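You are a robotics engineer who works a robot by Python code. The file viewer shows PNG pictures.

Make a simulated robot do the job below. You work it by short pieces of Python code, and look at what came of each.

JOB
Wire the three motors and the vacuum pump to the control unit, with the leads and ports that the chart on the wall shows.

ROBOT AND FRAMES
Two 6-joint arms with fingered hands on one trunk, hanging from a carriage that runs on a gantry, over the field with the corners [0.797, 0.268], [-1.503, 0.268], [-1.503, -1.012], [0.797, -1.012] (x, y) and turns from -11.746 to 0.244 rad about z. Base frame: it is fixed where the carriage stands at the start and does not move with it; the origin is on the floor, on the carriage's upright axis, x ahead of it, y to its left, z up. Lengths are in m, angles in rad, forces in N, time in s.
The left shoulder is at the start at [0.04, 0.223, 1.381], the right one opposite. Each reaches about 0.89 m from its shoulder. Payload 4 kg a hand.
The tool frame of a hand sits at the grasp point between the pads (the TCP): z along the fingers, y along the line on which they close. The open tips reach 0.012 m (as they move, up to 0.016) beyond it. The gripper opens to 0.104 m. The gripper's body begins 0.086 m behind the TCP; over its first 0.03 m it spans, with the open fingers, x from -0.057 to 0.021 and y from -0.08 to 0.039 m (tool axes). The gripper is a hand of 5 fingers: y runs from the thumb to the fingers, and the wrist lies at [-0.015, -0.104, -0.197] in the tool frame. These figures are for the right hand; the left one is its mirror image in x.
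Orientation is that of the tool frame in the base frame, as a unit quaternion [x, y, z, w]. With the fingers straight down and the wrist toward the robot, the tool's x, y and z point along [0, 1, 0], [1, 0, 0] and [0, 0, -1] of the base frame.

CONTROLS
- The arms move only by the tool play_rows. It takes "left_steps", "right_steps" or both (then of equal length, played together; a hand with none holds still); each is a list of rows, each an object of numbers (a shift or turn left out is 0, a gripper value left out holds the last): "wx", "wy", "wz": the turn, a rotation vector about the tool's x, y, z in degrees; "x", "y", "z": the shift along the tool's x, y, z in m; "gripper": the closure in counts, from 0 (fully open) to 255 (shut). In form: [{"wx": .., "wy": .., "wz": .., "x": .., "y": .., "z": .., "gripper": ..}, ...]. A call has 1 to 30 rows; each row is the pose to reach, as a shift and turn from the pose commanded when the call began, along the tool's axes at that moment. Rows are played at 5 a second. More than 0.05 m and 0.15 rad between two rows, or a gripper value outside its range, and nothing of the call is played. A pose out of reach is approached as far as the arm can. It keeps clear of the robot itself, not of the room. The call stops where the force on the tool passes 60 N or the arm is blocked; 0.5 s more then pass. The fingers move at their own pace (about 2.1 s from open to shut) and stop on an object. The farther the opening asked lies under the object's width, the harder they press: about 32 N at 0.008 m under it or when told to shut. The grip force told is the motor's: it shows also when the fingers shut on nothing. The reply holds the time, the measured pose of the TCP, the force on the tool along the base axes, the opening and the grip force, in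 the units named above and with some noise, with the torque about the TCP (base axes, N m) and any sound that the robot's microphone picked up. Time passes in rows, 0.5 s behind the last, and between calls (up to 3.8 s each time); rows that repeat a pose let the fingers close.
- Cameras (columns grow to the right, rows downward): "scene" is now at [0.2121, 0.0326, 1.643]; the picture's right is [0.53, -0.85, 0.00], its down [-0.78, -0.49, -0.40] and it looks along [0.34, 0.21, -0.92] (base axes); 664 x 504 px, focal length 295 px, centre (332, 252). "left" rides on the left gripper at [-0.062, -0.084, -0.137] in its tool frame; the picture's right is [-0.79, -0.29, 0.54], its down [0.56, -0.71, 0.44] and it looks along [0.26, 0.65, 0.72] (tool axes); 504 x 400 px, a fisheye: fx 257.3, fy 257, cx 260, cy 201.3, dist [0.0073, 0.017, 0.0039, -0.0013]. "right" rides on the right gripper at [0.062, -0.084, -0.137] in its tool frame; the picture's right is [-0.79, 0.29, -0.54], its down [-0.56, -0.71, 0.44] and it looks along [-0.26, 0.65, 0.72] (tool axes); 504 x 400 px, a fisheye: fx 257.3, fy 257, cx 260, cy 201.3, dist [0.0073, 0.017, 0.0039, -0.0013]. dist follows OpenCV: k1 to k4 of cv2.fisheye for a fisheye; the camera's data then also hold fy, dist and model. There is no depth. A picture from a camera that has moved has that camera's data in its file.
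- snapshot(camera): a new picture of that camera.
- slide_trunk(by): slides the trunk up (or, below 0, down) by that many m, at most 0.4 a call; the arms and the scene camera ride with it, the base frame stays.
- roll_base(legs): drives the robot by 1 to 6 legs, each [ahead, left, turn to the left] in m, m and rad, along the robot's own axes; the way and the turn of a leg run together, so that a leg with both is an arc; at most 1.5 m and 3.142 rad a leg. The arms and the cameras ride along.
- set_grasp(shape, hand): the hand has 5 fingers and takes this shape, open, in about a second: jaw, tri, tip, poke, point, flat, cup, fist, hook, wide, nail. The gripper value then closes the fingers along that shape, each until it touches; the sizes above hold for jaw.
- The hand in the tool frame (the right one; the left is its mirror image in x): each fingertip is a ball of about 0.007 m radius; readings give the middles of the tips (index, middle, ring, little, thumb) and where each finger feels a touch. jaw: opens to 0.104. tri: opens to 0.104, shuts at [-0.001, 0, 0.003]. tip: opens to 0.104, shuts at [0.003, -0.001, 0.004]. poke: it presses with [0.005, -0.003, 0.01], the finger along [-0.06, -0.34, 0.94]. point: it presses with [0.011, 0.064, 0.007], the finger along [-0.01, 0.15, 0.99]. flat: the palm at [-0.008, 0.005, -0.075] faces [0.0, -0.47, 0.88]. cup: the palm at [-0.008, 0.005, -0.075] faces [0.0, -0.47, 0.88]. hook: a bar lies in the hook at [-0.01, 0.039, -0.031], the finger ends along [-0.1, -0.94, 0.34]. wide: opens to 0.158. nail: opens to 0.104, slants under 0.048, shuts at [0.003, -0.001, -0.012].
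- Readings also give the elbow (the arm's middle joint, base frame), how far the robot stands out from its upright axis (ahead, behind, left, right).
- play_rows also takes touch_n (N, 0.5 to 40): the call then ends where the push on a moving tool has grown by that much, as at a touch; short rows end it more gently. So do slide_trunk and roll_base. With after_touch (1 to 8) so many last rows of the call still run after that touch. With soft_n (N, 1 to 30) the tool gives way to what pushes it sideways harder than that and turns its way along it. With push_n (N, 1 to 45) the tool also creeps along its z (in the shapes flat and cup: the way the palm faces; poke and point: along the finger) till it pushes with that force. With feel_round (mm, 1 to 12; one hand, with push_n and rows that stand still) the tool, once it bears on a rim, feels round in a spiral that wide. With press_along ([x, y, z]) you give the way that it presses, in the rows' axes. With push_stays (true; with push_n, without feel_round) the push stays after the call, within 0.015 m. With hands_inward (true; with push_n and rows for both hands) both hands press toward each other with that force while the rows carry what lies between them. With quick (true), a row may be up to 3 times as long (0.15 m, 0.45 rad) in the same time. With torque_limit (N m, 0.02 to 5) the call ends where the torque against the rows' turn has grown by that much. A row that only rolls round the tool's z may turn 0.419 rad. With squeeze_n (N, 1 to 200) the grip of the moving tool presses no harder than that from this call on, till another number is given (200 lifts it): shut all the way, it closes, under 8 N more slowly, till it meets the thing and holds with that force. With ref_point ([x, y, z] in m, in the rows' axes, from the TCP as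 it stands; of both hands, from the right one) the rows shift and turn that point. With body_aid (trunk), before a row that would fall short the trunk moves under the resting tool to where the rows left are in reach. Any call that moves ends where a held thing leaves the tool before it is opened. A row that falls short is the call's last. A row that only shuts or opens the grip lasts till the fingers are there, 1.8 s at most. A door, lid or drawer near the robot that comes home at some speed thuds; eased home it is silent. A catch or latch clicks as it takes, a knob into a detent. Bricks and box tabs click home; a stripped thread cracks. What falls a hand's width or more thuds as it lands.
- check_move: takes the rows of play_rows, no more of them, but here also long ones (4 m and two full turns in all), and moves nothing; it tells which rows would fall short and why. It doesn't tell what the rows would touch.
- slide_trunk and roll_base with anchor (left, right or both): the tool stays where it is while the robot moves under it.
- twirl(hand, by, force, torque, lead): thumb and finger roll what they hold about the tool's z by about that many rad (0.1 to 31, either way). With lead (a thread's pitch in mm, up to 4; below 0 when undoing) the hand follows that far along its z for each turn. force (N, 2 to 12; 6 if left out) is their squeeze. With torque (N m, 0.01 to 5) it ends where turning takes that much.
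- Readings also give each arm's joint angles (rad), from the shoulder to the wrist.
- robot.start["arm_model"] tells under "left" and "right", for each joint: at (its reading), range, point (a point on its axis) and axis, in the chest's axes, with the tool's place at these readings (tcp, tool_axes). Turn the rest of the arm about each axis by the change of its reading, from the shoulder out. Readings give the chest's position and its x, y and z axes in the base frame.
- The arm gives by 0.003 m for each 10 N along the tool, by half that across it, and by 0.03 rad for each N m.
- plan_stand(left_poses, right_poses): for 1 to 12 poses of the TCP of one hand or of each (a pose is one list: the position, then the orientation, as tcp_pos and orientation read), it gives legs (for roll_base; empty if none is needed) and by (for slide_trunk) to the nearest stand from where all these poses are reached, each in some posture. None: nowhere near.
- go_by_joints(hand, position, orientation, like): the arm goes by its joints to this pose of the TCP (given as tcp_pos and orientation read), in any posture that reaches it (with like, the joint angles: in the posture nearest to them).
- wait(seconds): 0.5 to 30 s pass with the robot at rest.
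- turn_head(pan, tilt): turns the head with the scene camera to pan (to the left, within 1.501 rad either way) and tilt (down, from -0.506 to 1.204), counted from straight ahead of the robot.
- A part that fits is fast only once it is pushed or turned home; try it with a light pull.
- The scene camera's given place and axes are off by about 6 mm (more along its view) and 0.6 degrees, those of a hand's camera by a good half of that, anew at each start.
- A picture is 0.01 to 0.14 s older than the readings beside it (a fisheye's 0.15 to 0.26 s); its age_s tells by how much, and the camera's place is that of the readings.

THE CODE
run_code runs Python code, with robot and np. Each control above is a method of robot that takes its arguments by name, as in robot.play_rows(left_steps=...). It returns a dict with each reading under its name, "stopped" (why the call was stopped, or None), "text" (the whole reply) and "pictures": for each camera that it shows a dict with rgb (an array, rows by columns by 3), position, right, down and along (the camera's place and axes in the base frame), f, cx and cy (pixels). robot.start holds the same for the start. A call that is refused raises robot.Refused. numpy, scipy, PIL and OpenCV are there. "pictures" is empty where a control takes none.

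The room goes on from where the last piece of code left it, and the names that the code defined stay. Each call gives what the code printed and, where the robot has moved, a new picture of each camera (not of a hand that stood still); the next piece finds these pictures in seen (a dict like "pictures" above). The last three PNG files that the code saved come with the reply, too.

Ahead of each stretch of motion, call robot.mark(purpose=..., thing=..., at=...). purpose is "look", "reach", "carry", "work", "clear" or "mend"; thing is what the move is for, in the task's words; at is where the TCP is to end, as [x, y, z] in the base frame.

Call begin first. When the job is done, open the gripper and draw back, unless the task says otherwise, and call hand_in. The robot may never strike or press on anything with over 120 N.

Request:
begin()

```text
The code runs in /workdir/runs/start0.
clock: 0.0
left_tcp_pos: [0.4519, 0.3849, 1.1085]
left_orientation: [0.707, 0.707, 0.0, 0.0]
left_ft_force: [-0.2, -0.6, 0.9]
left_moment: [-0.02, 0.0, -0.02]
left_width: 0.1038
left_finger_force: 0.2
left_shape: jaw
left_fingertips: [[-0.011, 0.0579, 0.0034], [0.0103, 0.0595, 0.0043], [0.0309, 0.0595, -0.0002], [0.0555, 0.0555, -0.0174], [0.0003, -0.0588, 0.0024]]
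left_joint angles: [0.017, 0.892, 0.0, 2.309, 0.684, -1.477, 0.553]
left_elbow: [0.0736, 0.4912, 1.1661]
right_tcp_pos: [0.5917, -0.4253, 1.0374]
right_orientation: [0.707, 0.707, 0.0, 0.001]
right_ft_force: [-0.4, 0.2, -0.1]
right_moment: [0.01, -0.01, 0.01]
right_width: 0.1037
right_finger_force: 0.2
right_shape: jaw
right_fingertips: [[0.0109, 0.0583, 0.0027], [-0.0109, 0.0588, 0.0035], [-0.0314, 0.0585, 0.0006], [-0.0547, 0.0556, -0.0184], [-0.0003, -0.059, 0.0023]]
right_joint angles: [0.443, 0.443, 0.0, 1.62, 0.438, -1.414, 0.021]
right_elbow: [0.2035, -0.3721, 1.1157]
trunk travel left (down, up): [-0.634, 0.166]
robot x, y, heading: [-0.0025, 0.0023, 0.005]
stands out: [0.668, 0.094, 0.573, 0.487]
chest position: [0.0003, 0.0007, 1.3813]
chest axes: [[1.0, 0.0, 0.0], [0.0, 1.0, 0.0], [0.0, 0.0, 1.0]]
head pan, tilt: [0.56, 1.157]
at 0 s; pictures: scene, right, left
```

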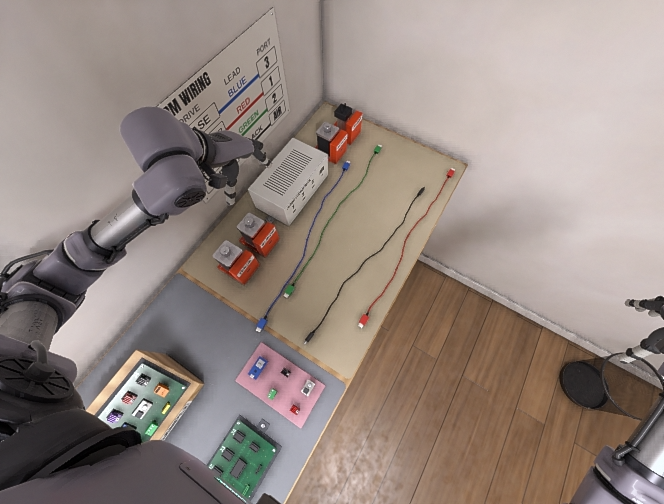

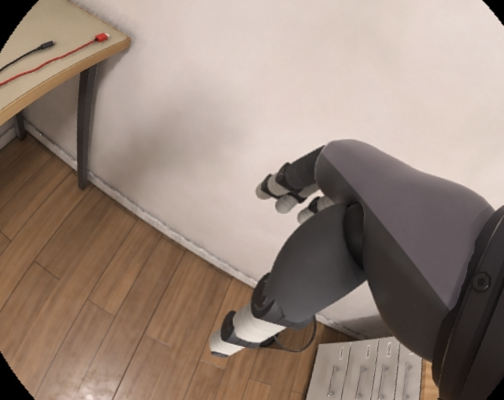

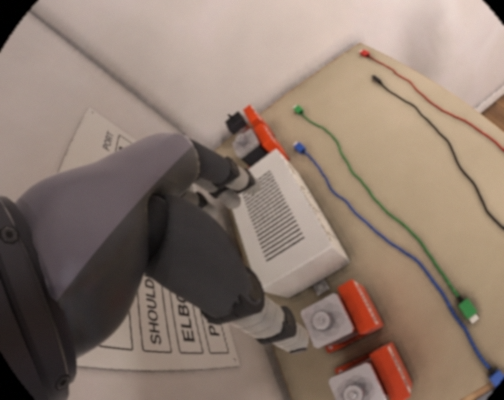

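```python
import cv2, json
from PIL import Image
S=robot.start
print(S.keys())
for k,p in S['pictures'].items():
    print(k,{a:(b if a!='rgb' else b.shape) for a,b in p.items()})
print(json.dumps(S['arm_model'],default=lambda o:o.tolist()))
def up(p,box=None,s=3,name='a.png'):
    im=p['rgb'] if isinstance(p,dict) else p
    if box is not None:
        x0,y0,x1,y1=box; im=im[y0:y1,x0:x1]
    im=cv2.resize(np.ascontiguousarray(im),None,fx=s,fy=s,interpolation=cv2.INTER_CUBIC)
    Image.fromarray(im).save(name)
up(S['pictures']['scene'],(150,0,490,360),4,'a.png')
up(S['pictures']['left'],None,2.5,'b.png')
```

```text
dict_keys(['stopped', 'text', 'clock', 'left_tcp_pos', 'left_orientation', 'left_ft_force', 'left_moment', 'left_width', 'left_finger_force', 'left_shape', 'left_fingertips', 'left_joint angles', 'left_elbow', 'right_tcp_pos', 'right_orientation', 'right_ft_force', 'right_moment', 'right_width', 'right_finger_force', 'right_shape', 'right_fingertips', 'right_joint angles', 'right_elbow', 'trunk travel left (down, up)', 'robot x, y, heading', 'stands out', 'chest position', 'chest axes', 'head pan, tilt', 'pictures', 'arm_model'])
scene {'position': array([0.2121, 0.0326, 1.643 ]), 'right': array([ 0.531 , -0.8474,  0.    ]), 'down': array([-0.7759, -0.4862, -0.402 ]), 'along': array([ 0.3406,  0.2135, -0.9157]), 'f': 295.3, 'cx': 332.0, 'cy': 252.0, 'age_s': 0.042, 'rgb': (504, 664, 3)}
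right {'position': array([ 0.509 , -0.3632,  1.176 ]), 'right': array([ 0.2883, -0.7887,  0.543 ]), 'down': array([-0.7064, -0.5581, -0.4354]), 'along': array([ 0.6465, -0.258 , -0.718 ]), 'f': 257.3, 'cx': 260.0, 'cy': 201.3, 'fy': 257.0, 'dist': array([ 0.0073,  0.017 ,  0.0039, -0.0013]), 'model': 'fisheye', 'age_s': 0.213, 'rgb': (400, 504, 3)}
left {'position': array([0.3666, 0.3232, 1.2461]), 'right': array([-0.288 , -0.7891, -0.5425]), 'down': array([-0.7065,  0.5575, -0.4359]), 'along': array([ 0.6464,  0.2577, -0.7181]), 'f': 257.3, 'cx': 260.0, 'cy': 201.3, 'fy': 257.0, 'dist': array([ 0.0073,  0.017 ,  0.0039, -0.0013]), 'model': 'fisheye', 'age_s': 0.254, 'rgb': (400, 504, 3)}
{"left": {"at": [0.0171, 0.89186, 0.0, 2.30872, 0.68434, -1.47725, 0.55362], "range": [[-1.15192, 2.96706], [-0.40143, 2.56563], [0.0, 0.0], [0.03491, 2.51327], [-2.86234, 2.86234], [-2.00713, 2.00713], [-3.00197, 3.00197]], "point": [[0.04, 0.1524, 0.0], [0.04, 0.223, 0.0], [0.0411, 0.3033, -0.0648], [0.074, 0.4908, -0.2155], [0.167, 0.4565, -0.1863], [0.3471, 0.3998, -0.0751], [0.3802, 0.3998, -0.119]], "axis": [[0.0, -1.0, 0.0], [0.9999, 0.0, 0.0171], [0.0, 0.0, 0.0], [0.0133, -0.628, -0.7781], [-0.7326, 0.5235, -0.435], [-0.42, -0.8506, -0.3164], [-0.6018, 0.0, 0.7987]], "slides": [false, false, false, false, false, false, false], "tcp": [0.4515, 0.3848, -0.2723], "tool_axes": [[0.0, 1.0, 0.0], [1.0, 0.0, 0.0], [0.0, 0.0, -1.0]]}, "right": {"at": [0.44366, 0.44314, 0.0, 1.61949, 0.43895, -1.41284, 0.02059], "range": [[-1.15192, 2.96706], [-0.40143, 2.56563], [0.0, 0.0], [0.03491, 2.51327], [-2.86234, 2.86234], [-2.00713, 2.00713], [-3.00197, 3.00197]], "point": [[0.04, -0.1523, 0.0], [0.04, -0.223, 0.0], [0.08, -0.2673, -0.0842], [0.2008, -0.3706, -0.2678], [0.3012, -0.3815, -0.2455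], [0.4877, -0.4396, -0.1463], [0.5208, -0.4397, -0.1902]], "axis": [[0.0, -1.0, 0.0], [-0.9032, 0.0, -0.4293], [0.0, 0.0, 0.0], [-0.1841, -0.9034, 0.3873], [0.8832, 0.0209, 0.4685], [0.0166, -0.9998, 0.0132], [0.6017, -0.0005, -0.7987]], "slides": [false, false, false, false, false, false, false], "tcp": [0.5921, -0.4248, -0.3435], "tool_axes": [[-0.0001, 1.0, -0.0007], [1.0, 0.0001, -0.0001], [-0.0001, -0.0007, -1.0]]}}
at 0 s; pictures: a.png, b.png
```

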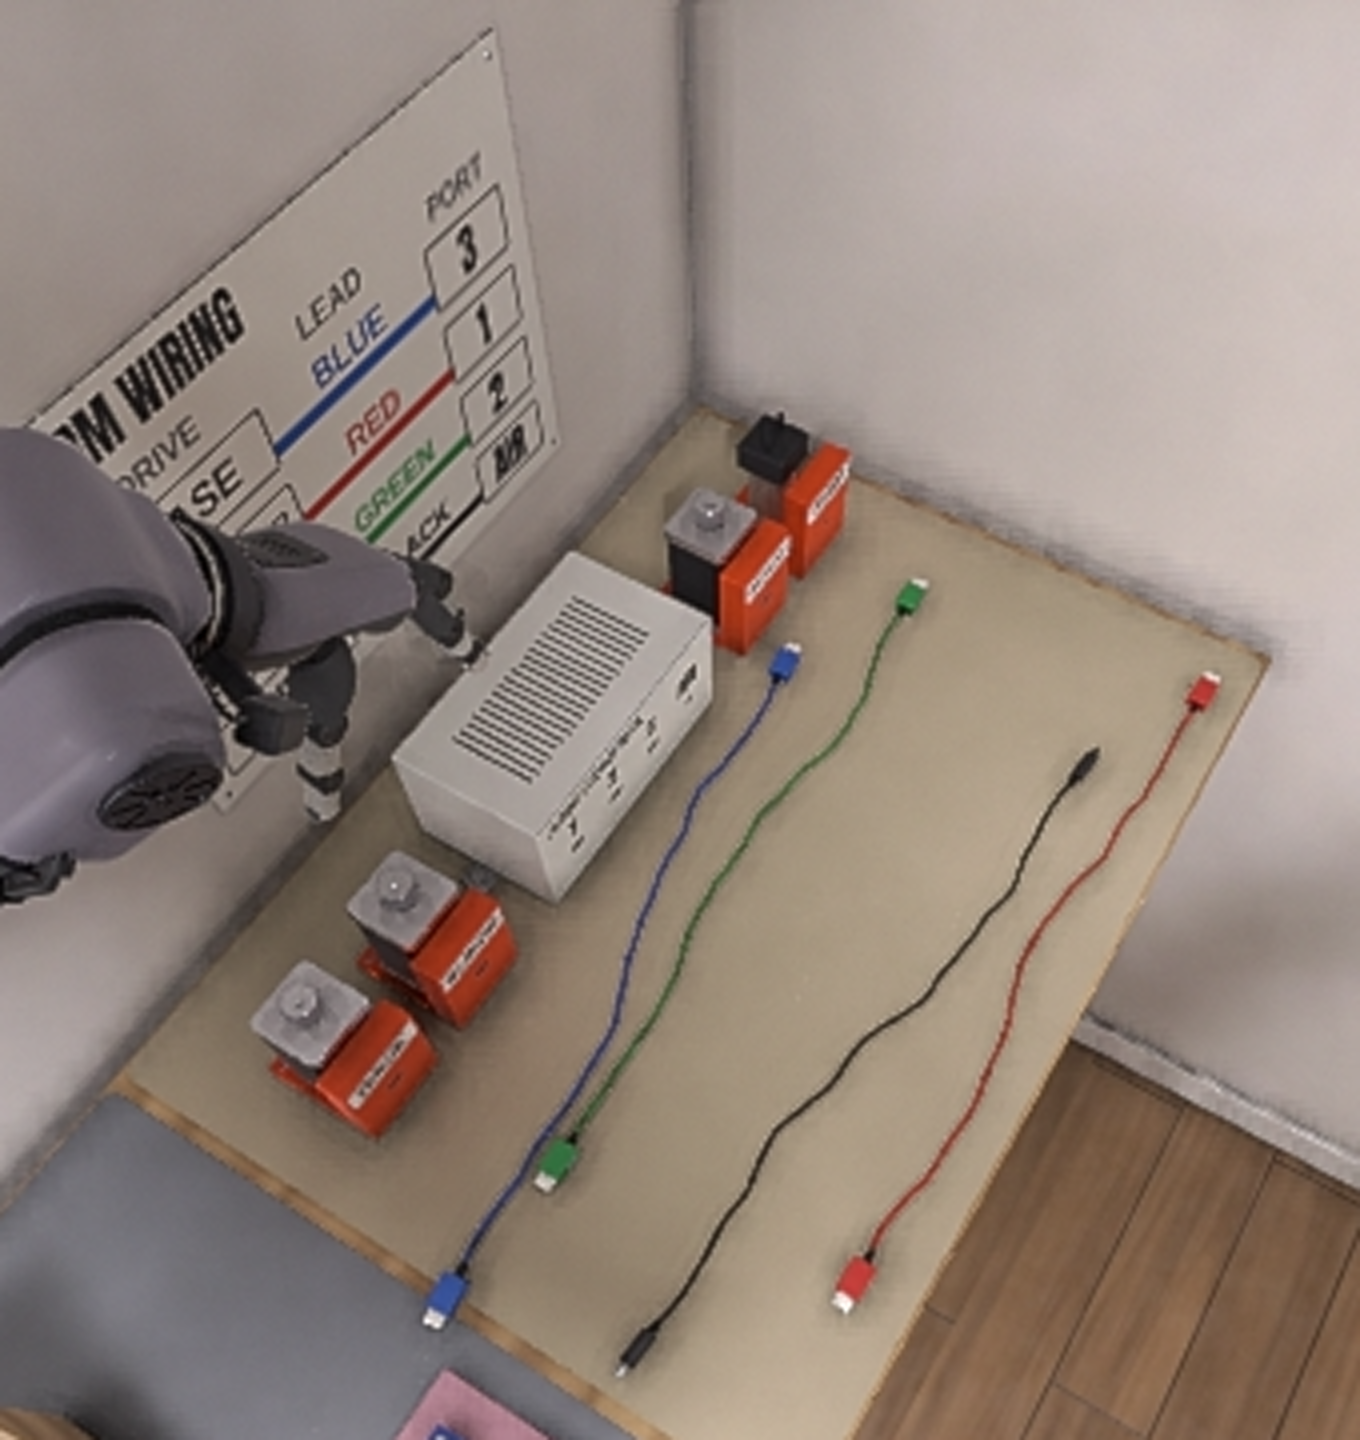

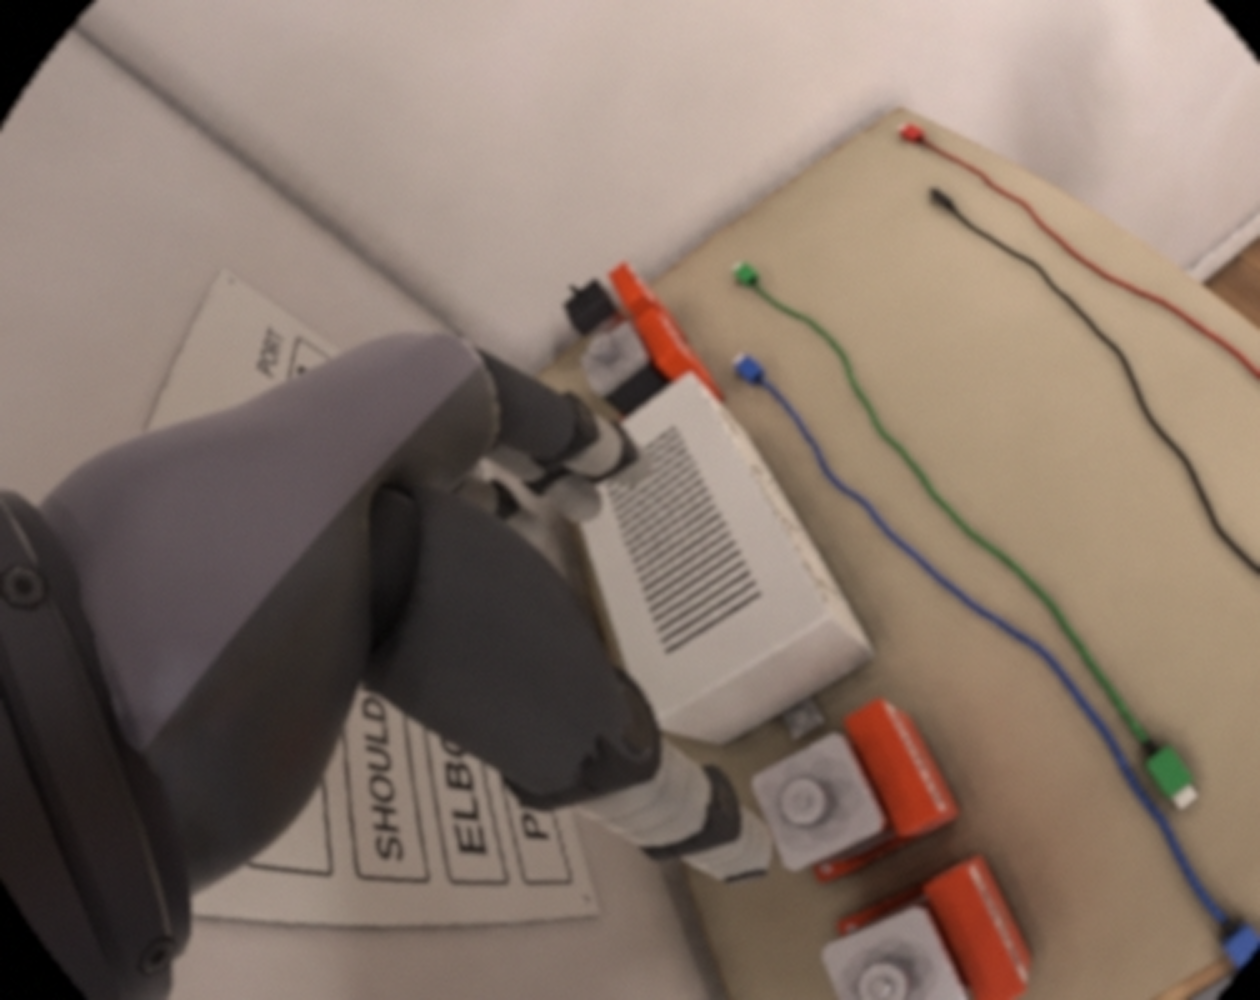

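```python
from scipy.spatial.transform import Rotation as Rot
from scipy.optimize import least_squares
np.set_printoptions(precision=4,suppress=True,linewidth=150)
def camR(p): return np.stack([p['right'],p['down'],p['along']],1)
def ray(p,uv):
    u,v=uv
    if p.get('model')=='fisheye':
        x=(u-p['cx'])/p['f']; y=(v-p['cy'])/p['fy']; td=np.hypot(x,y); k=p['dist']; t=td
        for _ in range(20):
            f=t*(1+k[0]*t**2+k[1]*t**4+k[2]*t**6+k[3]*t**8)-td
            t-=f/(1+3*k[0]*t**2+5*k[1]*t**4+7*k[2]*t**6+9*k[3]*t**8)
        d=np.array([x/td*np.sin(t),y/td*np.sin(t),np.cos(t)]) if td>1e-9 else np.array([0,0,1.])
    else:
        d=np.array([(u-p['cx'])/p['f'],(v-p['cy'])/p['f'],1.])
    d=camR(p)@d
    return d/np.linalg.norm(d)
def proj(p,X):
    X=np.asarray(X,float); c=(X-p['position'])@camR(p)
    if p.get('model')=='fisheye':
        r=np.hypot(c[...,0],c[...,1])+1e-12; t=np.arctan2(r,c[...,2]); k=p['dist']
        td=t*(1+k[0]*t**2+k[1]*t**4+k[2]*t**6+k[3]*t**8)
        return np.stack([p['cx']+p['f']*td*c[...,0]/r,p['cy']+p['fy']*td*c[...,1]/r],-1)
    return np.stack([p['cx']+p['f']*c[...,0]/c[...,2],p['cy']+p['f']*c[...,1]/c[...,2]],-1)
def onplane(p,uv,val,ax=2):
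    d=ray(p,uv); return p['position']+d*(val-p['position'][ax])/d[ax]
def tri(obs):
    A=np.zeros((3,3)); b=np.zeros(3)
    for p,uv in obs:
        d=ray(p,uv); M=np.eye(3)-np.outer(d,d); A+=M; b+=M@p['position']
    X=np.linalg.solve(A,b)
    return X,[float(np.round(np.linalg.norm(proj(p,X)-uv),2)) for p,uv in obs]
P0=S['pictures']
sc=lambda x,y:((x+.5)/4-.5+150,(y+.5)/4-.5)
lf=lambda x,y:((x+.5)/2.5-.5,(y+.5)/2.5-.5)
pts={'green near':((557,1160),(1168,770)),'green far':((910,598),(745,274)),'blue far':((785,665),(749,371)),'red far':((1204,692),(912,133)),'black far':((1083,768),(941,199)),'blue near':((446,1296),(1243,944)),
'unit FL top':((537,833),(838,612)),'unit FR top':((712,620),(692,372)),'unit FL bot':((557,902),(873,655)),'m2 shaft':((394,884),(800,800)),'table corner':((1272,657),(900,107))}
for k,(a,b) in pts.items():
    print(k,*tri([(P0['scene'],sc(*a)),(P0['left'],lf(*b))]))
```

```text
green near [0.3473 0.253  0.8644] [1.18, 2.41]
green far [0.9016 0.2823 0.8609] [2.35, 3.01]
blue far [0.7843 0.3362 0.8601] [2.44, 3.51]
red far [0.9439 0.033  0.8584] [2.31, 2.7]
black far [0.8267 0.0862 0.8565] [1.77, 2.33]
blue near [0.2372 0.2627 0.8481] [2.73, 5.34]
unit FL top [0.4887 0.3548 0.9903] [2.04, 4.7]
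unit FR top [0.7283 0.3694 0.9456] [2.85, 4.43]
unit FL bot [0.497  0.3609 0.8862] [0.78, 1.49]
m2 shaft [0.4117 0.3983 1.0104] [1.03, 2.64]
table corner [ 1.016  -0.0012  0.8498] [2.35, 2.58]
at 0 s; pictures: none, as the robot has not moved
```

```python
p=P0['scene']
for k,uv in {'back R':sc(700,405),'back L':sc(108,1085),'front R':sc(1272,657),'front L':(347,387)}.items(): print(k,onplane(p,uv,0.85))
print('floor thing',onplane(p,(583,383),0.0))
def avg(cam,n=6):
    ps=[robot.snapshot(camera=cam)['pictures'][cam] for _ in range(n)]
    q=dict(ps[-1]); q['rgb']=np.clip(np.mean([x['rgb'].astype(float) for x in ps],0)+.5,0,255).astype(np.uint8)
    for k in ('position','right','down','along'): q[k]=np.mean([x[k] for x in ps],0)
    return q
def ortho(p,o,ex,ey,w,h,res,interp=cv2.INTER_CUBIC):
    o,ex,ey=map(lambda a:np.asarray(a,float),(o,ex,ey))
    U,V=np.meshgrid(np.arange(int(w/res))*res,np.arange(int(h/res))*res)
    X=o+U[...,None]*ex+V[...,None]*ey
    uv=proj(p,X).astype(np.float32)
    return cv2.remap(p['rgb'],uv[...,0],uv[...,1],interp)
def save(im,n): Image.fromarray(im).save(n)
A0=avg('scene'); L0=avg('left'); R0=avg('right')
print(A0['position'],A0['along'])
save(ortho(A0,(0.1,0.62,0.855),(1,0,0),(0,-1,0),1.0,0.7,0.0007),'a.png')
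save(ortho(A0,(0.22,0.357,1.0),(1,0,0),(0,0,-1),0.8,0.18,0.0005),'b.png')
```

```text
back R [1.0212 0.5726 0.85  ]
back L [0.2219 0.5619 0.85  ]
front R [1.0253 0.0021 0.85  ]
front L [ 0.2214 -0.0048  0.85  ]
floor thing [ 0.8845 -1.0524  0.    ]
[0.2121 0.0326 1.643 ] [ 0.3406  0.2135 -0.9157]
at 0 s; pictures: a.png, b.png
```

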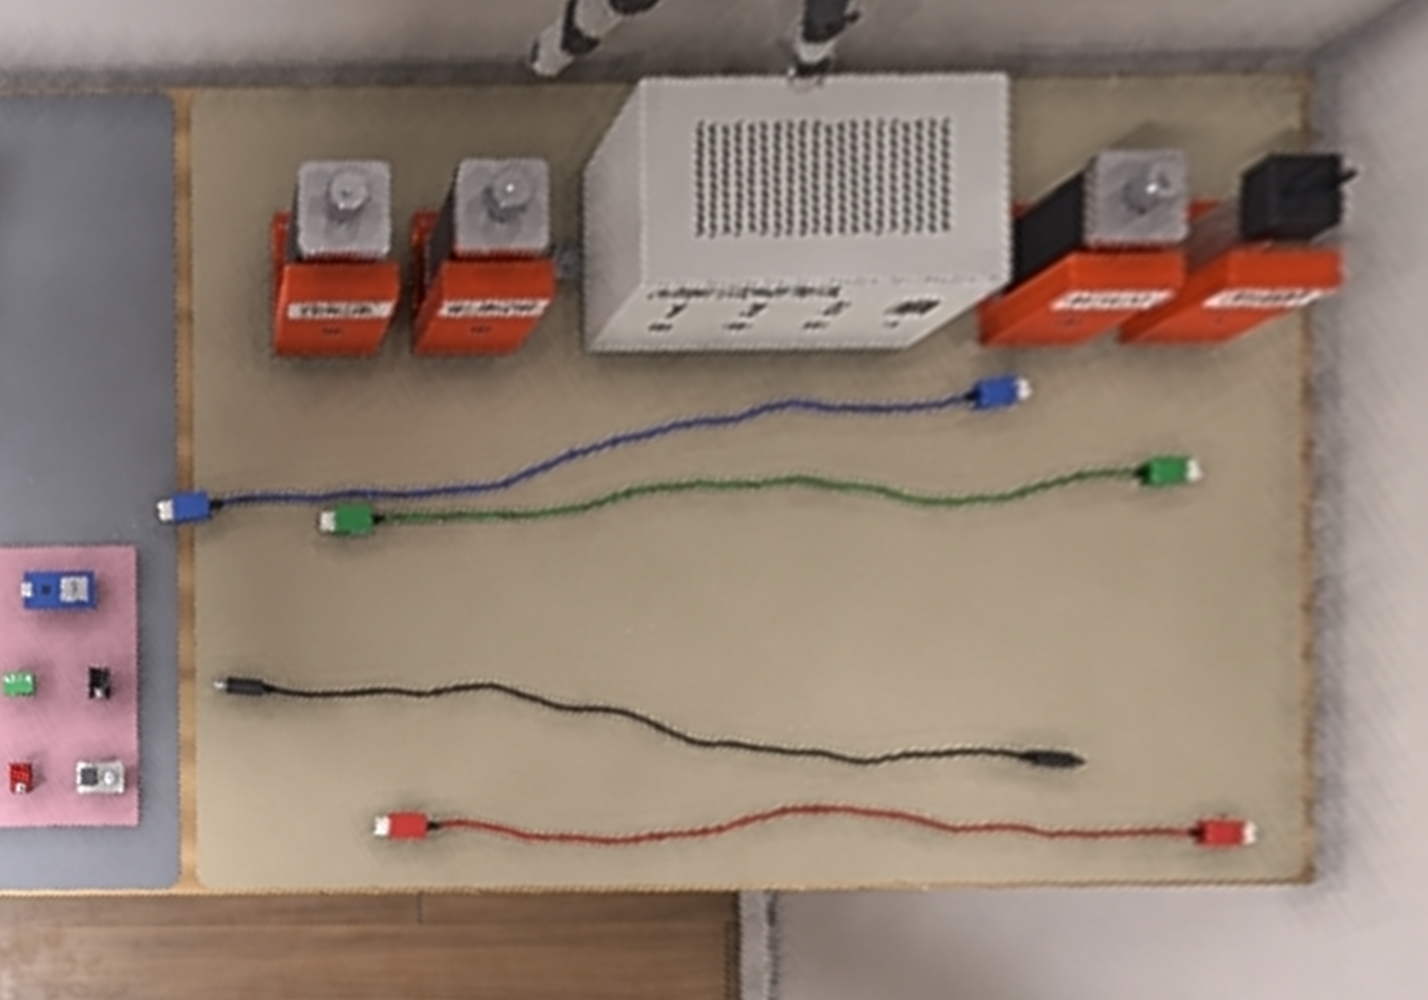

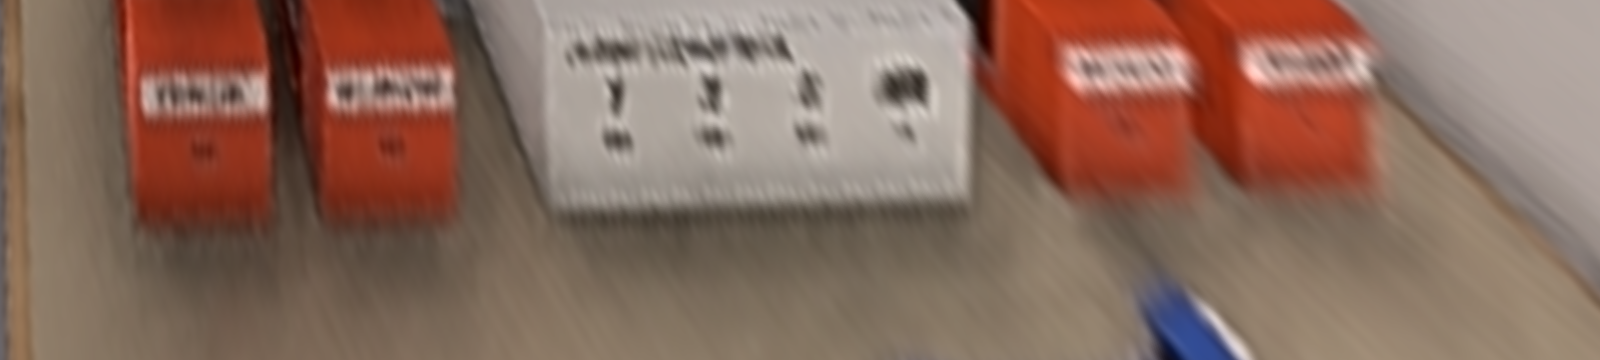

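```python
robot.mark(purpose="reach",thing="lead plug",at=[0.4519,0.3849,1.1085])
r=robot.set_grasp(shape="nail",hand="left")
print(r['text'])
A1=avg('scene',4)
up(A1,(160,110,300,230),8,'a.png')
```

```text
clock: 0.9
left_tcp_pos: [0.4519, 0.3849, 1.1085]
left_orientation: [0.707, 0.707, 0.0, 0.0]
left_ft_force: [-0.3, 0.5, 0.2]
left_moment: [0.01, -0.01, 0.0]
left_width: 0.099
left_finger_force: 0.0
left_shape: nail
left_fingertips: [[-0.0113, 0.0576, 0.0033], [0.0104, -0.0038, -0.0413], [0.0256, -0.0069, -0.0502], [0.0417, -0.0111, -0.0547], [0.0003, -0.0588, 0.0024]]
left_joint angles: [0.017, 0.892, 0.0, 2.309, 0.684, -1.477, 0.553]
left_elbow: [0.0736, 0.4912, 1.1661]
right_tcp_pos: [0.5917, -0.4253, 1.0374]
right_orientation: [0.707, 0.707, 0.0, 0.001]
right_ft_force: [0.2, 0.7, -0.4]
right_moment: [0.04, 0.02, 0.0]
right_width: 0.1037
right_finger_force: 0.1
right_shape: jaw
right_fingertips: [[0.0109, 0.0583, 0.0027], [-0.0109, 0.0588, 0.0035], [-0.0314, 0.0585, 0.0006], [-0.0547, 0.0556, -0.0184], [-0.0003, -0.059, 0.0023]]
right_joint angles: [0.443, 0.443, 0.0, 1.62, 0.438, -1.414, 0.021]
right_elbow: [0.2035, -0.3721, 1.1157]
trunk travel left (down, up): [-0.634, 0.166]
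robot x, y, heading: [-0.0025, 0.0023, 0.005]
stands out: [0.668, 0.094, 0.573, 0.487]
chest position: [0.0003, 0.0007, 1.3813]
chest axes: [[1.0, 0.0, 0.0], [0.0, 1.0, 0.0], [0.0, 0.0, 1.0]]
head pan, tilt: [0.56, 1.157]
at 1 s; pictures: scene, left, a.png
```

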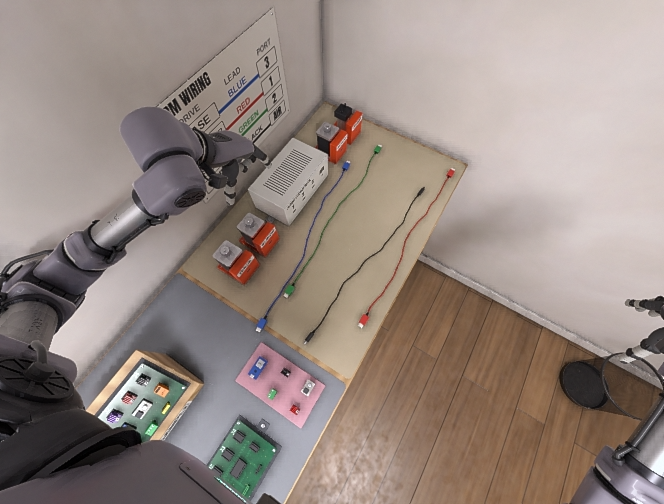

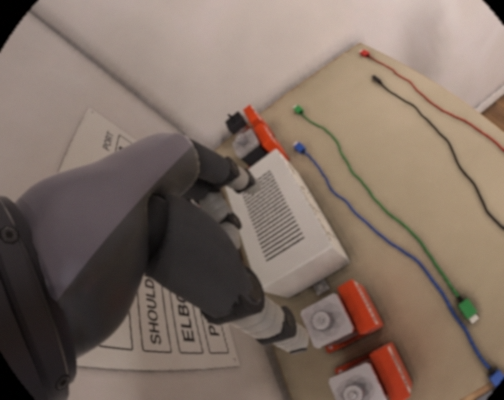

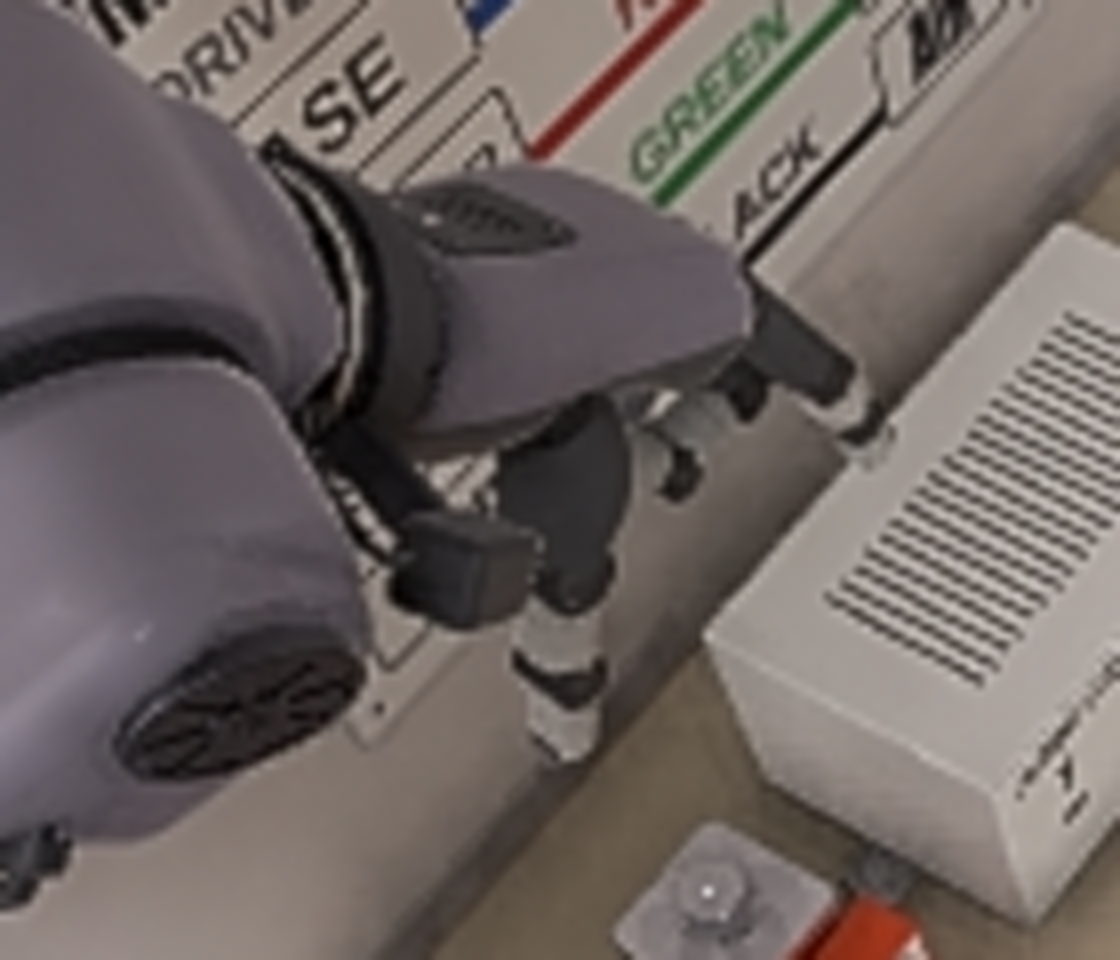

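```python
AM={h:{k:np.array(v) for k,v in S['arm_model'][h].items()} for h in ('left','right')}
def rod(a,t):
    a=a/np.linalg.norm(a); K=np.array([[0,-a[2],a[1]],[a[2],0,-a[0]],[-a[1],a[0],0]])
    return np.eye(3)+np.sin(t)*K+(1-np.cos(t))*K@K
IDX=[0,1,3,4,5,6]
def fk(h,q,full=False):
    m=AM[h]; R=np.eye(3); t=np.zeros(3); P=[];Ax=[]
    for i in IDX:
        P.append(R@m['point'][i]+t); Ax.append(R@m['axis'][i])
        Ri=rod(m['axis'][i],q[i]-m['at'][i]); ti=m['point'][i]-Ri@m['point'][i]
        t=R@ti+t; R=R@Ri
    p=R@m['tcp']+t; Rt=R@m['tool_axes'].T
    return (p,Rt,np.array(P),np.array(Ax)) if full else (p,Rt)
def rvec(R): return cv2.Rodrigues(R)[0].ravel()
def ik(h,p,R,q0,it=60):
    q=np.array(q0,float); rg=AM[h]['range']
    for _ in range(it):
        pp,RR,P,Ax=fk(h,q,True)
        e=np.r_[p-pp,0.3*rvec(R@RR.T)]
        if np.linalg.norm(e)<2e-4: return q,True
        J=np.r_[np.cross(Ax,pp-P).T,0.3*Ax.T]
        dq=J.T@np.linalg.solve(J@J.T+1e-4*np.eye(6),e)
        dq*=min(1,0.5/np.abs(dq).max())
        q[IDX]+=dq; q=np.clip(q,rg[:,0],rg[:,1])
    return q,False
def margin(h,q):
    rg=AM[h]['range']; return np.minimum(q-rg[:,0],rg[:,1]-q)[IDX].min()
def Rz(a): return rod(np.array([0,0,1.]),a)
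def tochest(st,p,R):
    x,y,hd,z=st; return Rz(-hd)@(np.asarray(p)-[x,y,z]),Rz(-hd)@R
def ikall(h,st,p,R,n=12,seed=0):
    pc,Rc=tochest(st,p,R); rg=AM[h]['range']; g=np.random.default_rng(seed); out=[]
    for i in range(n):
        q0=np.array([g.uniform(-.3,1.2),g.uniform(0,1.3),0,g.uniform(.8,2),g.uniform(-2.5,2.5),g.uniform(-1.8,1.8),g.uniform(-2.7,2.7)])
        q,ok=ik(h,pc,Rc,q0,40)
        if ok and not any(np.abs(q-o).max()<0.05 for o in out): out.append(q)
    return out
def toolR(h,yaw,tilt=np.radians(20),roll=0):
    d=np.array([np.cos(yaw),np.sin(yaw),0]); k=np.array([0,0,1.])
    x=(d*np.cos(tilt)+k*np.sin(tilt))*(1 if h=='right' else -1); z=d*np.sin(tilt)-k*np.cos(tilt)
    return rod(d,roll)@np.stack([x,np.cross(z,x),z],1)
for h,st in (('left',(0.35,-0.25,0.2,1.38)),('left',(0.5,-0.25,0.2,1.5)),('right',(0.3,-0.2,np.pi/2,1.45)),('right',(0.3,0.0,0.8,1.45))):
    print(h,st)
    for nm,pp,yaw in (('near',(0.35,0.255,0.86),np.pi),('nearR',(0.385,0.04,0.86),np.pi),('port',(0.42,0.35,0.89),np.pi/2),('port',(0.65,0.35,0.89),np.pi/2),('far',(0.85,0.09,0.86),0)):
        print('  ',nm,[np.round(q[IDX],2).tolist() for q in ikall(h,st,pp,toolR(h,yaw))])
```

```text
left (0.35, -0.25, 0.2, 1.38)
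   near [[-0.67, 1.11, 1.3, -1.42, 1.45, 0.98], [-0.75, 1.24, 1.74, 1.78, -1.3, -1.78]]
   nearR [[-0.62, 0.72, 1.84, -1.87, 1.53, 1.53], [-0.65, 0.55, 2.23, 1.12, -1.72, -1.3]]
   port [[-0.41, 1.07, 1.65, -2.46, 1.83, 0.01]]
   port [[0.42, 0.29, 1.05, -0.26, -2.0, 2.82]]
   far [[0.21, -0.06, 1.53, 2.49, 1.32, -1.63], [0.23, -0.26, 1.22, -0.93, -1.14, 1.77]]
left (0.5, -0.25, 0.2, 1.5)
   near [[-0.61, 0.82, 0.8, -1.63, 1.36, 0.5], [-0.68, 0.82, 1.28, 1.45, -1.36, -2.2]]
   nearR [[-0.82, 0.57, 1.45, -1.95, 1.24, 1.04], [-0.85, 0.41, 1.84, 0.96, -1.4, -1.77]]
   port [[-0.67, 0.92, 1.4, -2.61, 1.38, -0.02]]
   port [[0.02, 0.37, 1.15, -0.1, -1.74, 2.95]]
   far [[-0.16, 0.01, 1.58, 2.49, 1.05, -1.42], [-0.14, -0.19, 1.25, -1.03, -0.87, 2.02]]
right (0.3, -0.2, 1.5707963267948966, 1.45)
   near [[-0.06, -0.39, 1.5, -0.02, -0.79, -0.03]]
   nearR [[-0.67, -0.01, 1.83, -2.6, 0.56, 2.88]]
   port [[0.32, -0.34, 1.19, 2.12, 1.34, -1.23]]
   port [[0.26, 0.16, 1.34, 2.64, 1.29, -1.4], [0.28, -0.05, 1.07, -0.78, -1.14, 1.96]]
   far []
right (0.3, 0.0, 0.8, 1.45)
   near []
   nearR [[-0.84, -0.07, 1.81, -2.29, 0.91, 1.91]]
   port []
   port []
   far [[0.29, -0.13, 0.94, -0.77, -1.61, 2.67], [0.27, 0.06, 1.25, 2.51, 1.76, -0.72]]
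at 1 s; pictures: none, as the robot has not moved
```

```python
import itertools,time
t0=time.time()
qP=np.array([-0.3,0.9,0,1.4,-2.3,1.4,0.0]); qN=np.array([0.0,0.3,0,1.2,-0.5,-1.4,2.4])
def mg(st,pp,yaw,q0,h='left'):
    pc,Rc=tochest(st,pp,toolR(h,yaw)); q,ok=ik(h,pc,Rc,q0,25)
    if not ok: return -1,q
    return min(margin(h,q),abs(q[5])-0.15,q[3]-0.3),q
for nm,pp,yaw in (('near',(0.3,0.2,0.86),np.pi),('port',(0.6,0.34,0.89),np.pi/2),('far',(0.88,0.05,0.86),0),('farG',(0.9,0.29,0.86),0)):
  for hd in (0.2,-0.3):
    for z in (1.38,1.52):
      print(nm,'hd',hd,'z',z)
      for y in (-0.15,-0.3,-0.45,-0.6):
        print('   y',y,' '.join('%5.2f'%mg((x,y,hd,z),pp,yaw,qP)[0] for x in np.arange(0.0,0.81,0.1)),' | ',' '.join('%5.2f'%mg((x,y,hd,z),pp,yaw,qN)[0] for x in np.arange(0.0,0.81,0.1)))
print(time.time()-t0)
print(onplane(R0,(370,345),0.0),onplane(R0,(370,345),0.6),onplane(R0,(320,345),0.6))
```

```text
-1.00 -1.00 -1.00
   y -0.45 -1.00 -1.00 -0.14  0.21  0.27  0.16 -1.00 -1.00 -1.00  |  -1.00 -1.00 -1.00 -1.00 -1.00 -1.00 -1.00 -1.00 -1.00
   y -0.6 -1.00 -1.00 -1.00 -1.00 -1.00 -1.00 -1.00 -1.00 -1.00  |  -1.00 -1.00 -1.00 -1.00 -1.00 -1.00 -1.00 -1.00 -1.00
near hd 0.2 z 1.52
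   y -0.15 -1.00  0.39  0.44  0.57  0.46  0.27  0.17  0.18 -1.00  |  -1.00 -1.00 -1.00 -1.00 -1.00 -1.00 -1.00 -1.00 -1.00
   y -0.3 -1.00 -1.00  0.18  0.39  0.43  0.34  0.02 -1.00 -1.00  |  -1.00 -1.00 -1.00 -1.00 -1.00 -1.00 -1.00 -1.00 -1.00
   y -0.45 -1.00 -1.00 -1.00 -1.00 -1.00 -1.00 -1.00 -1.00 -1.00  |  -1.00 -1.00 -1.00 -1.00 -1.00 -1.00 -1.00 -1.00 -1.00
   y -0.6 -1.00 -1.00 -1.00 -1.00 -1.00 -1.00 -1.00 -1.00 -1.00  |  -1.00 -1.00 -1.00 -1.00 -1.00 -1.00 -1.00 -1.00 -1.00
near hd -0.3 z 1.38
   y -0.15  0.61  0.14 -1.00 -1.00 -1.00 -1.00 -1.00 -1.00 -1.00  |  -1.00 -1.00 -1.00 -1.00 -1.00 -1.00 -1.00 -1.00 -1.00
   y -0.3  0.49  0.10 -1.00 -1.00 -1.00 -1.00 -1.00 -1.00 -1.00  |  -1.00 -1.00 -1.00 -1.00 -1.00 -1.00 -1.00 -1.00 -1.00
   y -0.45 -1.00 -1.00 -0.14 -0.00 -1.00 -1.00 -1.00 -1.00 -1.00  |  -1.00 -1.00 -1.00 -1.00 -1.00 -1.00 -1.00 -1.00 -1.00
   y -0.6 -1.00 -1.00 -1.00 -1.00 -1.00 -1.00 -1.00 -1.00 -1.00  |  -1.00 -1.00 -1.00 -1.00 -1.00 -1.00 -1.00 -1.00 -1.00
near hd -0.3 z 1.52
   y -0.15  0.45  0.66  0.41  0.22  0.10  0.06  0.12 -1.00 -1.00  |  -1.00 -1.00 -1.00 -1.00 -1.00 -1.00 -1.00 -1.00 -1.00
   y -0.3 -1.00 -0.08  0.24  0.29  0.16 -1.00 -1.00 -1.00 -1.00  |  -1.00 -1.00 -1.00 -1.00 -1.00 -1.00 -1.00 -1.00 -1.00
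   y -0.45 -1.00 -1.00 -1.00 -1.00 -1.00 -1.00 -1.00 -1.00 -1.00  |  -1.00 -1.00 -1.00 -1.00 -1.00 -1.00 -1.00 -1.00 -1.00
   y -0.6 -1.00 -1.00 -1.00 -1.00 -1.00 -1.00 -1.00 -1.00 -1.00  |  -1.00 -1.00 -1.00 -1.00 -1.00 -1.00 -1.00 -1.00 -1.00
port hd 0.2 z 1.38
   y -0.15 -1.00 -1.00 -1.00 -1.00 -1.00 -1.00  0.17  0.02 -1.00  |  -1.00 -1.00  0.02 -1.00 -1.00 -1.00 -1.00 -1.00 -1.00
   y -0.3 -1.00 -1.00 -1.00 -1.00 -1.00  0.16  0.39 -1.00 -1.00  |  -1.00 -1.00 -1.00  0.10 -1.00 -1.00 -1.00 -1.00 -1.00
   y -0.45 -1.00 -1.00 -1.00 -1.00 -1.00  0.10  0.50  0.26 -1.00  |  -1.00 -1.00 -1.00 -1.00  0.14  0.29  0.06 -1.00 -1.00
   y -0.6 -1.00 -1.00 -1.00 -1.00 -1.00 -1.00 -1.00 -1.00 -1.00  |  -1.00 -1.00 -1.00 -1.00 -1.00 -1.00 -1.00 -1.00 -1.00
port hd 0.2 z 1.52
   y -0.15 -1.00 -1.00 -1.00 -1.00 -1.00 -1.00 -1.00  0.03  0.05  |  -1.00 -1.00 -1.00 -1.00 -1.00 -1.00 -1.00 -1.00 -1.00
   y -0.3 -1.00 -1.00 -1.00 -1.00 -1.00 -1.00  0.11  0.25  0.33  |  -1.00 -1.00 -1.00 -1.00  0.09  0.06 -1.00 -1.00 -1.00
   y -0.45 -1.00 -1.00 -1.00 -1.00 -1.00 -1.00 -1.00 -1.00 -1.00  |  -1.00 -1.00 -1.00 -1.00 -1.00 -1.00 -1.00  0.05 -1.00
   y -0.6 -1.00 -1.00 -1.00 -1.00 -1.00 -1.00 -1.00 -1.00 -1.00  |  -1.00 -1.00 -1.00 -1.00 -1.00 -1.00 -1.00 -1.00 -1.00
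port hd -0.3 z 1.38
   y -0.15 -1.00 -1.00 -1.00  0.20  0.17 -1.00 -1.00 -1.00 -1.00  |  -1.00 -1.00 -1.00 -1.00 -1.00 -1.00 -1.00 -1.00 -1.00
   y -0.3 -1.00 -1.00  0.25  0.47 -1.00 -1.00 -1.00 -1.00 -1.00  |  -1.00 -1.00 -1.00 -1.00 -1.00 -1.00 -1.00 -1.00 -1.00
   y -0.45 -1.00 -1.00 -1.00 -1.00  0.29 -1.00 -1.00 -1.00 -1.00  |  -1.00 -1.00 -1.00 -1.00 -1.00 -1.00 -1.00 -1.00 -1.00
   y -0.6 -1.00 -1.00 -1.00 -1.00 -1.00 -1.00 -1.00 -1.00 -1.00  |  -1.00 -1.00 -1.00 -1.00 -1.00 -1.00 -1.00 -1.00 -1.00
port hd -0.3 z 1.52
   y -0.15 -1.00 -1.00  0.00  0.26  0.39  0.38  0.17  0.03 -1.00  |  -1.00 -1.00 -1.00 -1.00 -1.00 -1.00 -1.00 -1.00 -1.00
   y -0.3 -1.00 -1.00 -1.00  0.11  0.51  0.41  0.20  0.08  0.06  |  -1.00 -1.00 -1.00 -1.00 -1.00 -1.00 -1.00 -1.00 -1.00
   y -0.45 -1.00 -1.00 -1.00 -1.00 -1.00 -1.00 -1.00 -1.00 -1.00  |  -1.00 -1.00 -1.00 -1.00 -1.00 -1.00 -1.00 -1.00 -1.00
   y -0.6 -1.00 -1.00 -1.00 -1.00 -1.00 -1.00 -1.00 -1.00 -1.00  |  -1.00 -1.00 -1.00 -1.00 -1.00 -1.00 -1.00 -1.00 -1.00
far hd 0.2 z 1.38
   y -0.15 -1.00 -1.00 -1.00 -1.00 -1.00 -1.00 -1.00 -1.00 -1.00  |  -1.00 -1.00 -1.00 -1.00 -1.00 -1.00 -1.00 -1.00 -1.00
   y -0.3 -1.00 -1.00 -1.00 -1.00 -1.00 -1.00 -1.00 -1.00 -1.00  |  -1.00 -1.00 -1.00  0.18  0.16  0.14  0.14  0.18  0.15
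   y -0.45 -1.00 -1.00 -1.00 -1.00 -1.00 -1.00 -1.00 -1.00 -1.00  |  -1.00 -1.00 -1.00  0.32  0.47  0.55  0.66  0.49  0.13
   y -0.6 -1.00 -1.00 -1.00 -1.00 -1.00 -1.00 -1.00 -1.00 -1.00  |  -1.00 -1.00 -1.00 -1.00  0.53  0.83  0.81  0.49 -1.00
far hd 0.2 z 1.52
   y -0.15 -1.00 -1.00 -1.00 -1.00 -1.00 -1.00 -1.00 -1.00 -1.00  |  -1.00 -1.00 -1.00 -1.00  0.04 -1.00 -1.00  0.00  0.07
   y -0.3 -1.00 -1.00 -1.00 -1.00 -1.00 -1.00 -1.00 -1.00 -1.00  |  -1.00 -1.00 -1.00 -1.00  0.25  0.25  0.27  0.31  0.38
   y -0.45 -1.00 -1.00 -1.00 -1.00 -1.00 -1.00 -1.00 -1.00 -1.00  |  -1.00 -1.00 -1.00 -1.00 -0.00  0.52  0.58  0.52  0.41
   y -0.6 -1.00 -1.00 -1.00 -1.00 -1.00 -1.00 -1.00 -1.00 -1.00  |  -1.00 -1.00 -1.00 -1.00 -1.00 -0.01  0.34  0.30  0.15
far hd -0.3 z 1.38
   y -0.15 -1.00 -1.00 -1.00 -1.00 -1.00 -1.00 -1.00 -1.00 -1.00  |  -1.00 -1.00  0.40  0.33  0.23  0.09 -1.00 -1.00 -1.00
   y -0.3 -1.00 -1.00 -1.00 -1.00 -1.00 -1.00 -1.00 -1.00 -1.00  |  -1.00 -1.00  0.62  0.61  0.54  0.57  0.35  0.07 -1.00
   y -0.45 -1.00 -1.00 -1.00 -1.00 -1.00 -1.00 -1.00 -1.00 -1.00  |  -1.00 -1.00  0.40  0.80  0.70  0.36  0.03 -1.00 -1.00
   y -0.6 -1.00 -1.00 -1.00  0.10  0.24  0.11 -1.00 -1.00 -1.00  |  -1.00 -1.00 -1.00  0.56  0.67  0.07 -1.00 -1.00 -1.00
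far hd -0.3 z 1.52
   y -0.15 -1.00 -1.00 -1.00 -1.00 -1.00 -1.00 -1.00 -1.00 -1.00  |  -1.00 -1.00 -1.00  0.29  0.30  0.22  0.13  0.07 -1.00
   y -0.3 -1.00 -1.00 -1.00 -1.00 -1.00 -1.00 -1.00 -1.00 -1.00  |  -1.00 -1.00 -1.00  0.41  0.57  0.53  0.47  0.27 -1.00
   y -0.45 -1.00 -1.00 -1.00 -1.00 -1.00 -1.00 -1.00 -1.00 -1.00  |  -1.00 -1.00 -1.00  0.04  0.68  0.53  0.33  0.07 -1.00
   y -0.6 -1.00 -1.00 -1.00 -1.00 -1.00 -1.00 -1.00 -1.00 -1.00  |  -1.00 -1.00 -1.00 -1.00 -1.00  0.32  0.17 -1.00 -1.00
farG hd 0.2 z 1.38
   y -0.15 -1.00 -1.00 -1.00 -1.00 -1.00 -1.00 -1.00 -1.00 -1.00  |  -1.00 -1.00 -1.00  0.27  0.35  0.38  0.44  0.51  0.23
   y -0.3 -1.00 -1.00 -1.00 -1.00 -1.00 -1.00 -1.00 -1.00 -1.00  |  -1.00 -1.00 -1.00 -1.00  0.62  0.73  0.86  0.55  0.12
   y -0.45 -1.00 -1.00 -1.00 -1.00 -1.00 -1.00  0.15  0.23 -1.00  |  -1.00 -1.00 -1.00 -1.00 -1.00  0.54  0.65  0.52  0.24
   y -0.6 -1.00 -1.00 -1.00 -1.00 -1.00 -1.00 -1.00 -1.00 -1.00  |  -1.00 -1.00 -1.00 -1.00 -1.00 -1.00 -1.00 -1.00  0.20
farG hd 0.2 z 1.52
   y -0.15 -1.00 -1.00 -1.00 -1.00 -1.00 -1.00 -1.00 -1.00 -1.00  |  -1.00 -1.00 -1.00 -1.00 -0.01  0.41  0.45  0.51  0.46
   y -0.3 -1.00 -1.00 -1.00 -1.00 -1.00 -1.00 -1.00 -1.00 -1.00  |  -1.00 -1.00 -1.00 -1.00 -1.00  0.28  0.46  0.42  0.31
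   y -0.45 -1.00 -1.00 -1.00 -1.00 -1.00 -1.00 -1.00 -0.03 -1.00  |  -1.00 -1.00 -1.00 -1.00 -1.00 -1.00 -1.00  0.06 -1.00
   y -0.6 -1.00 -1.00 -1.00 -1.00 -1.00 -1.00 -1.00 -1.00 -1.00  |  -1.00 -1.00 -1.00 -1.00 -1.00 -1.00 -1.00 -1.00 -1.00
farG hd -0.3 z 1.38
   y -0.15 -1.00 -1.00 -1.00 -1.00 -1.00 -1.00 -1.00 -1.00 -1.00  |  -1.00 -1.00  0.37  0.73  0.64  0.55  0.24 -1.00 -1.00
   y -0.3 -1.00 -1.00 -1.00 -1.00  0.13  0.10 -1.00 -1.00 -1.00  |  -1.00 -1.00 -1.00  0.69  0.72  0.25 -1.00 -1.00 -1.00
   y -0.45 -1.00 -1.00 -1.00 -1.00  0.26  0.26 -1.00 -1.00 -1.00  |  -1.00 -1.00 -1.00 -1.00  0.49  0.36 -1.00 -1.00 -1.00
   y -0.6 -1.00 -1.00 -1.00 -1.00 -1.00 -1.00 -1.00 -1.00 -1.00  |  -1.00 -1.00 -1.00 -1.00 -1.00 -1.00 -1.00 -1.00 -1.00
farG hd -0.3 z 1.52
   y -0.15 -1.00 -1.00 -1.00 -1.00 -1.00 -1.00 -1.00 -1.00 -1.00  |  -1.00 -1.00 -1.00  0.09  0.69  0.58  0.43  0.22 -1.00
   y -0.3 -1.00 -1.00 -1.00 -1.00 -1.00 -1.00 -1.00 -1.00 -1.00  |  -1.00 -1.00 -1.00 -1.00  0.28  0.51  0.29 -1.00 -1.00
   y -0.45 -1.00 -1.00 -1.00 -1.00 -1.00 -1.00 -1.00 -0.12 -1.00  |  -1.00 -1.00 -1.00 -1.00 -1.00 -1.00 -1.00 -1.00 -1.00
   y -0.6 -1.00 -1.00 -1.00 -1.00 -1.00 -1.00 -1.00 -1.00 -1.00  |  -1.00 -1.00 -1.00 -1.00 -1.00 -1.00 -1.00 -1.00 -1.00
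15.897840976715088
[ 1.0274 -2.0227  0.    ] [ 0.7629 -1.176   0.6   ] [ 0.6946 -0.9194  0.6   ]
at 1 s; pictures: none, as the robot has not moved
```

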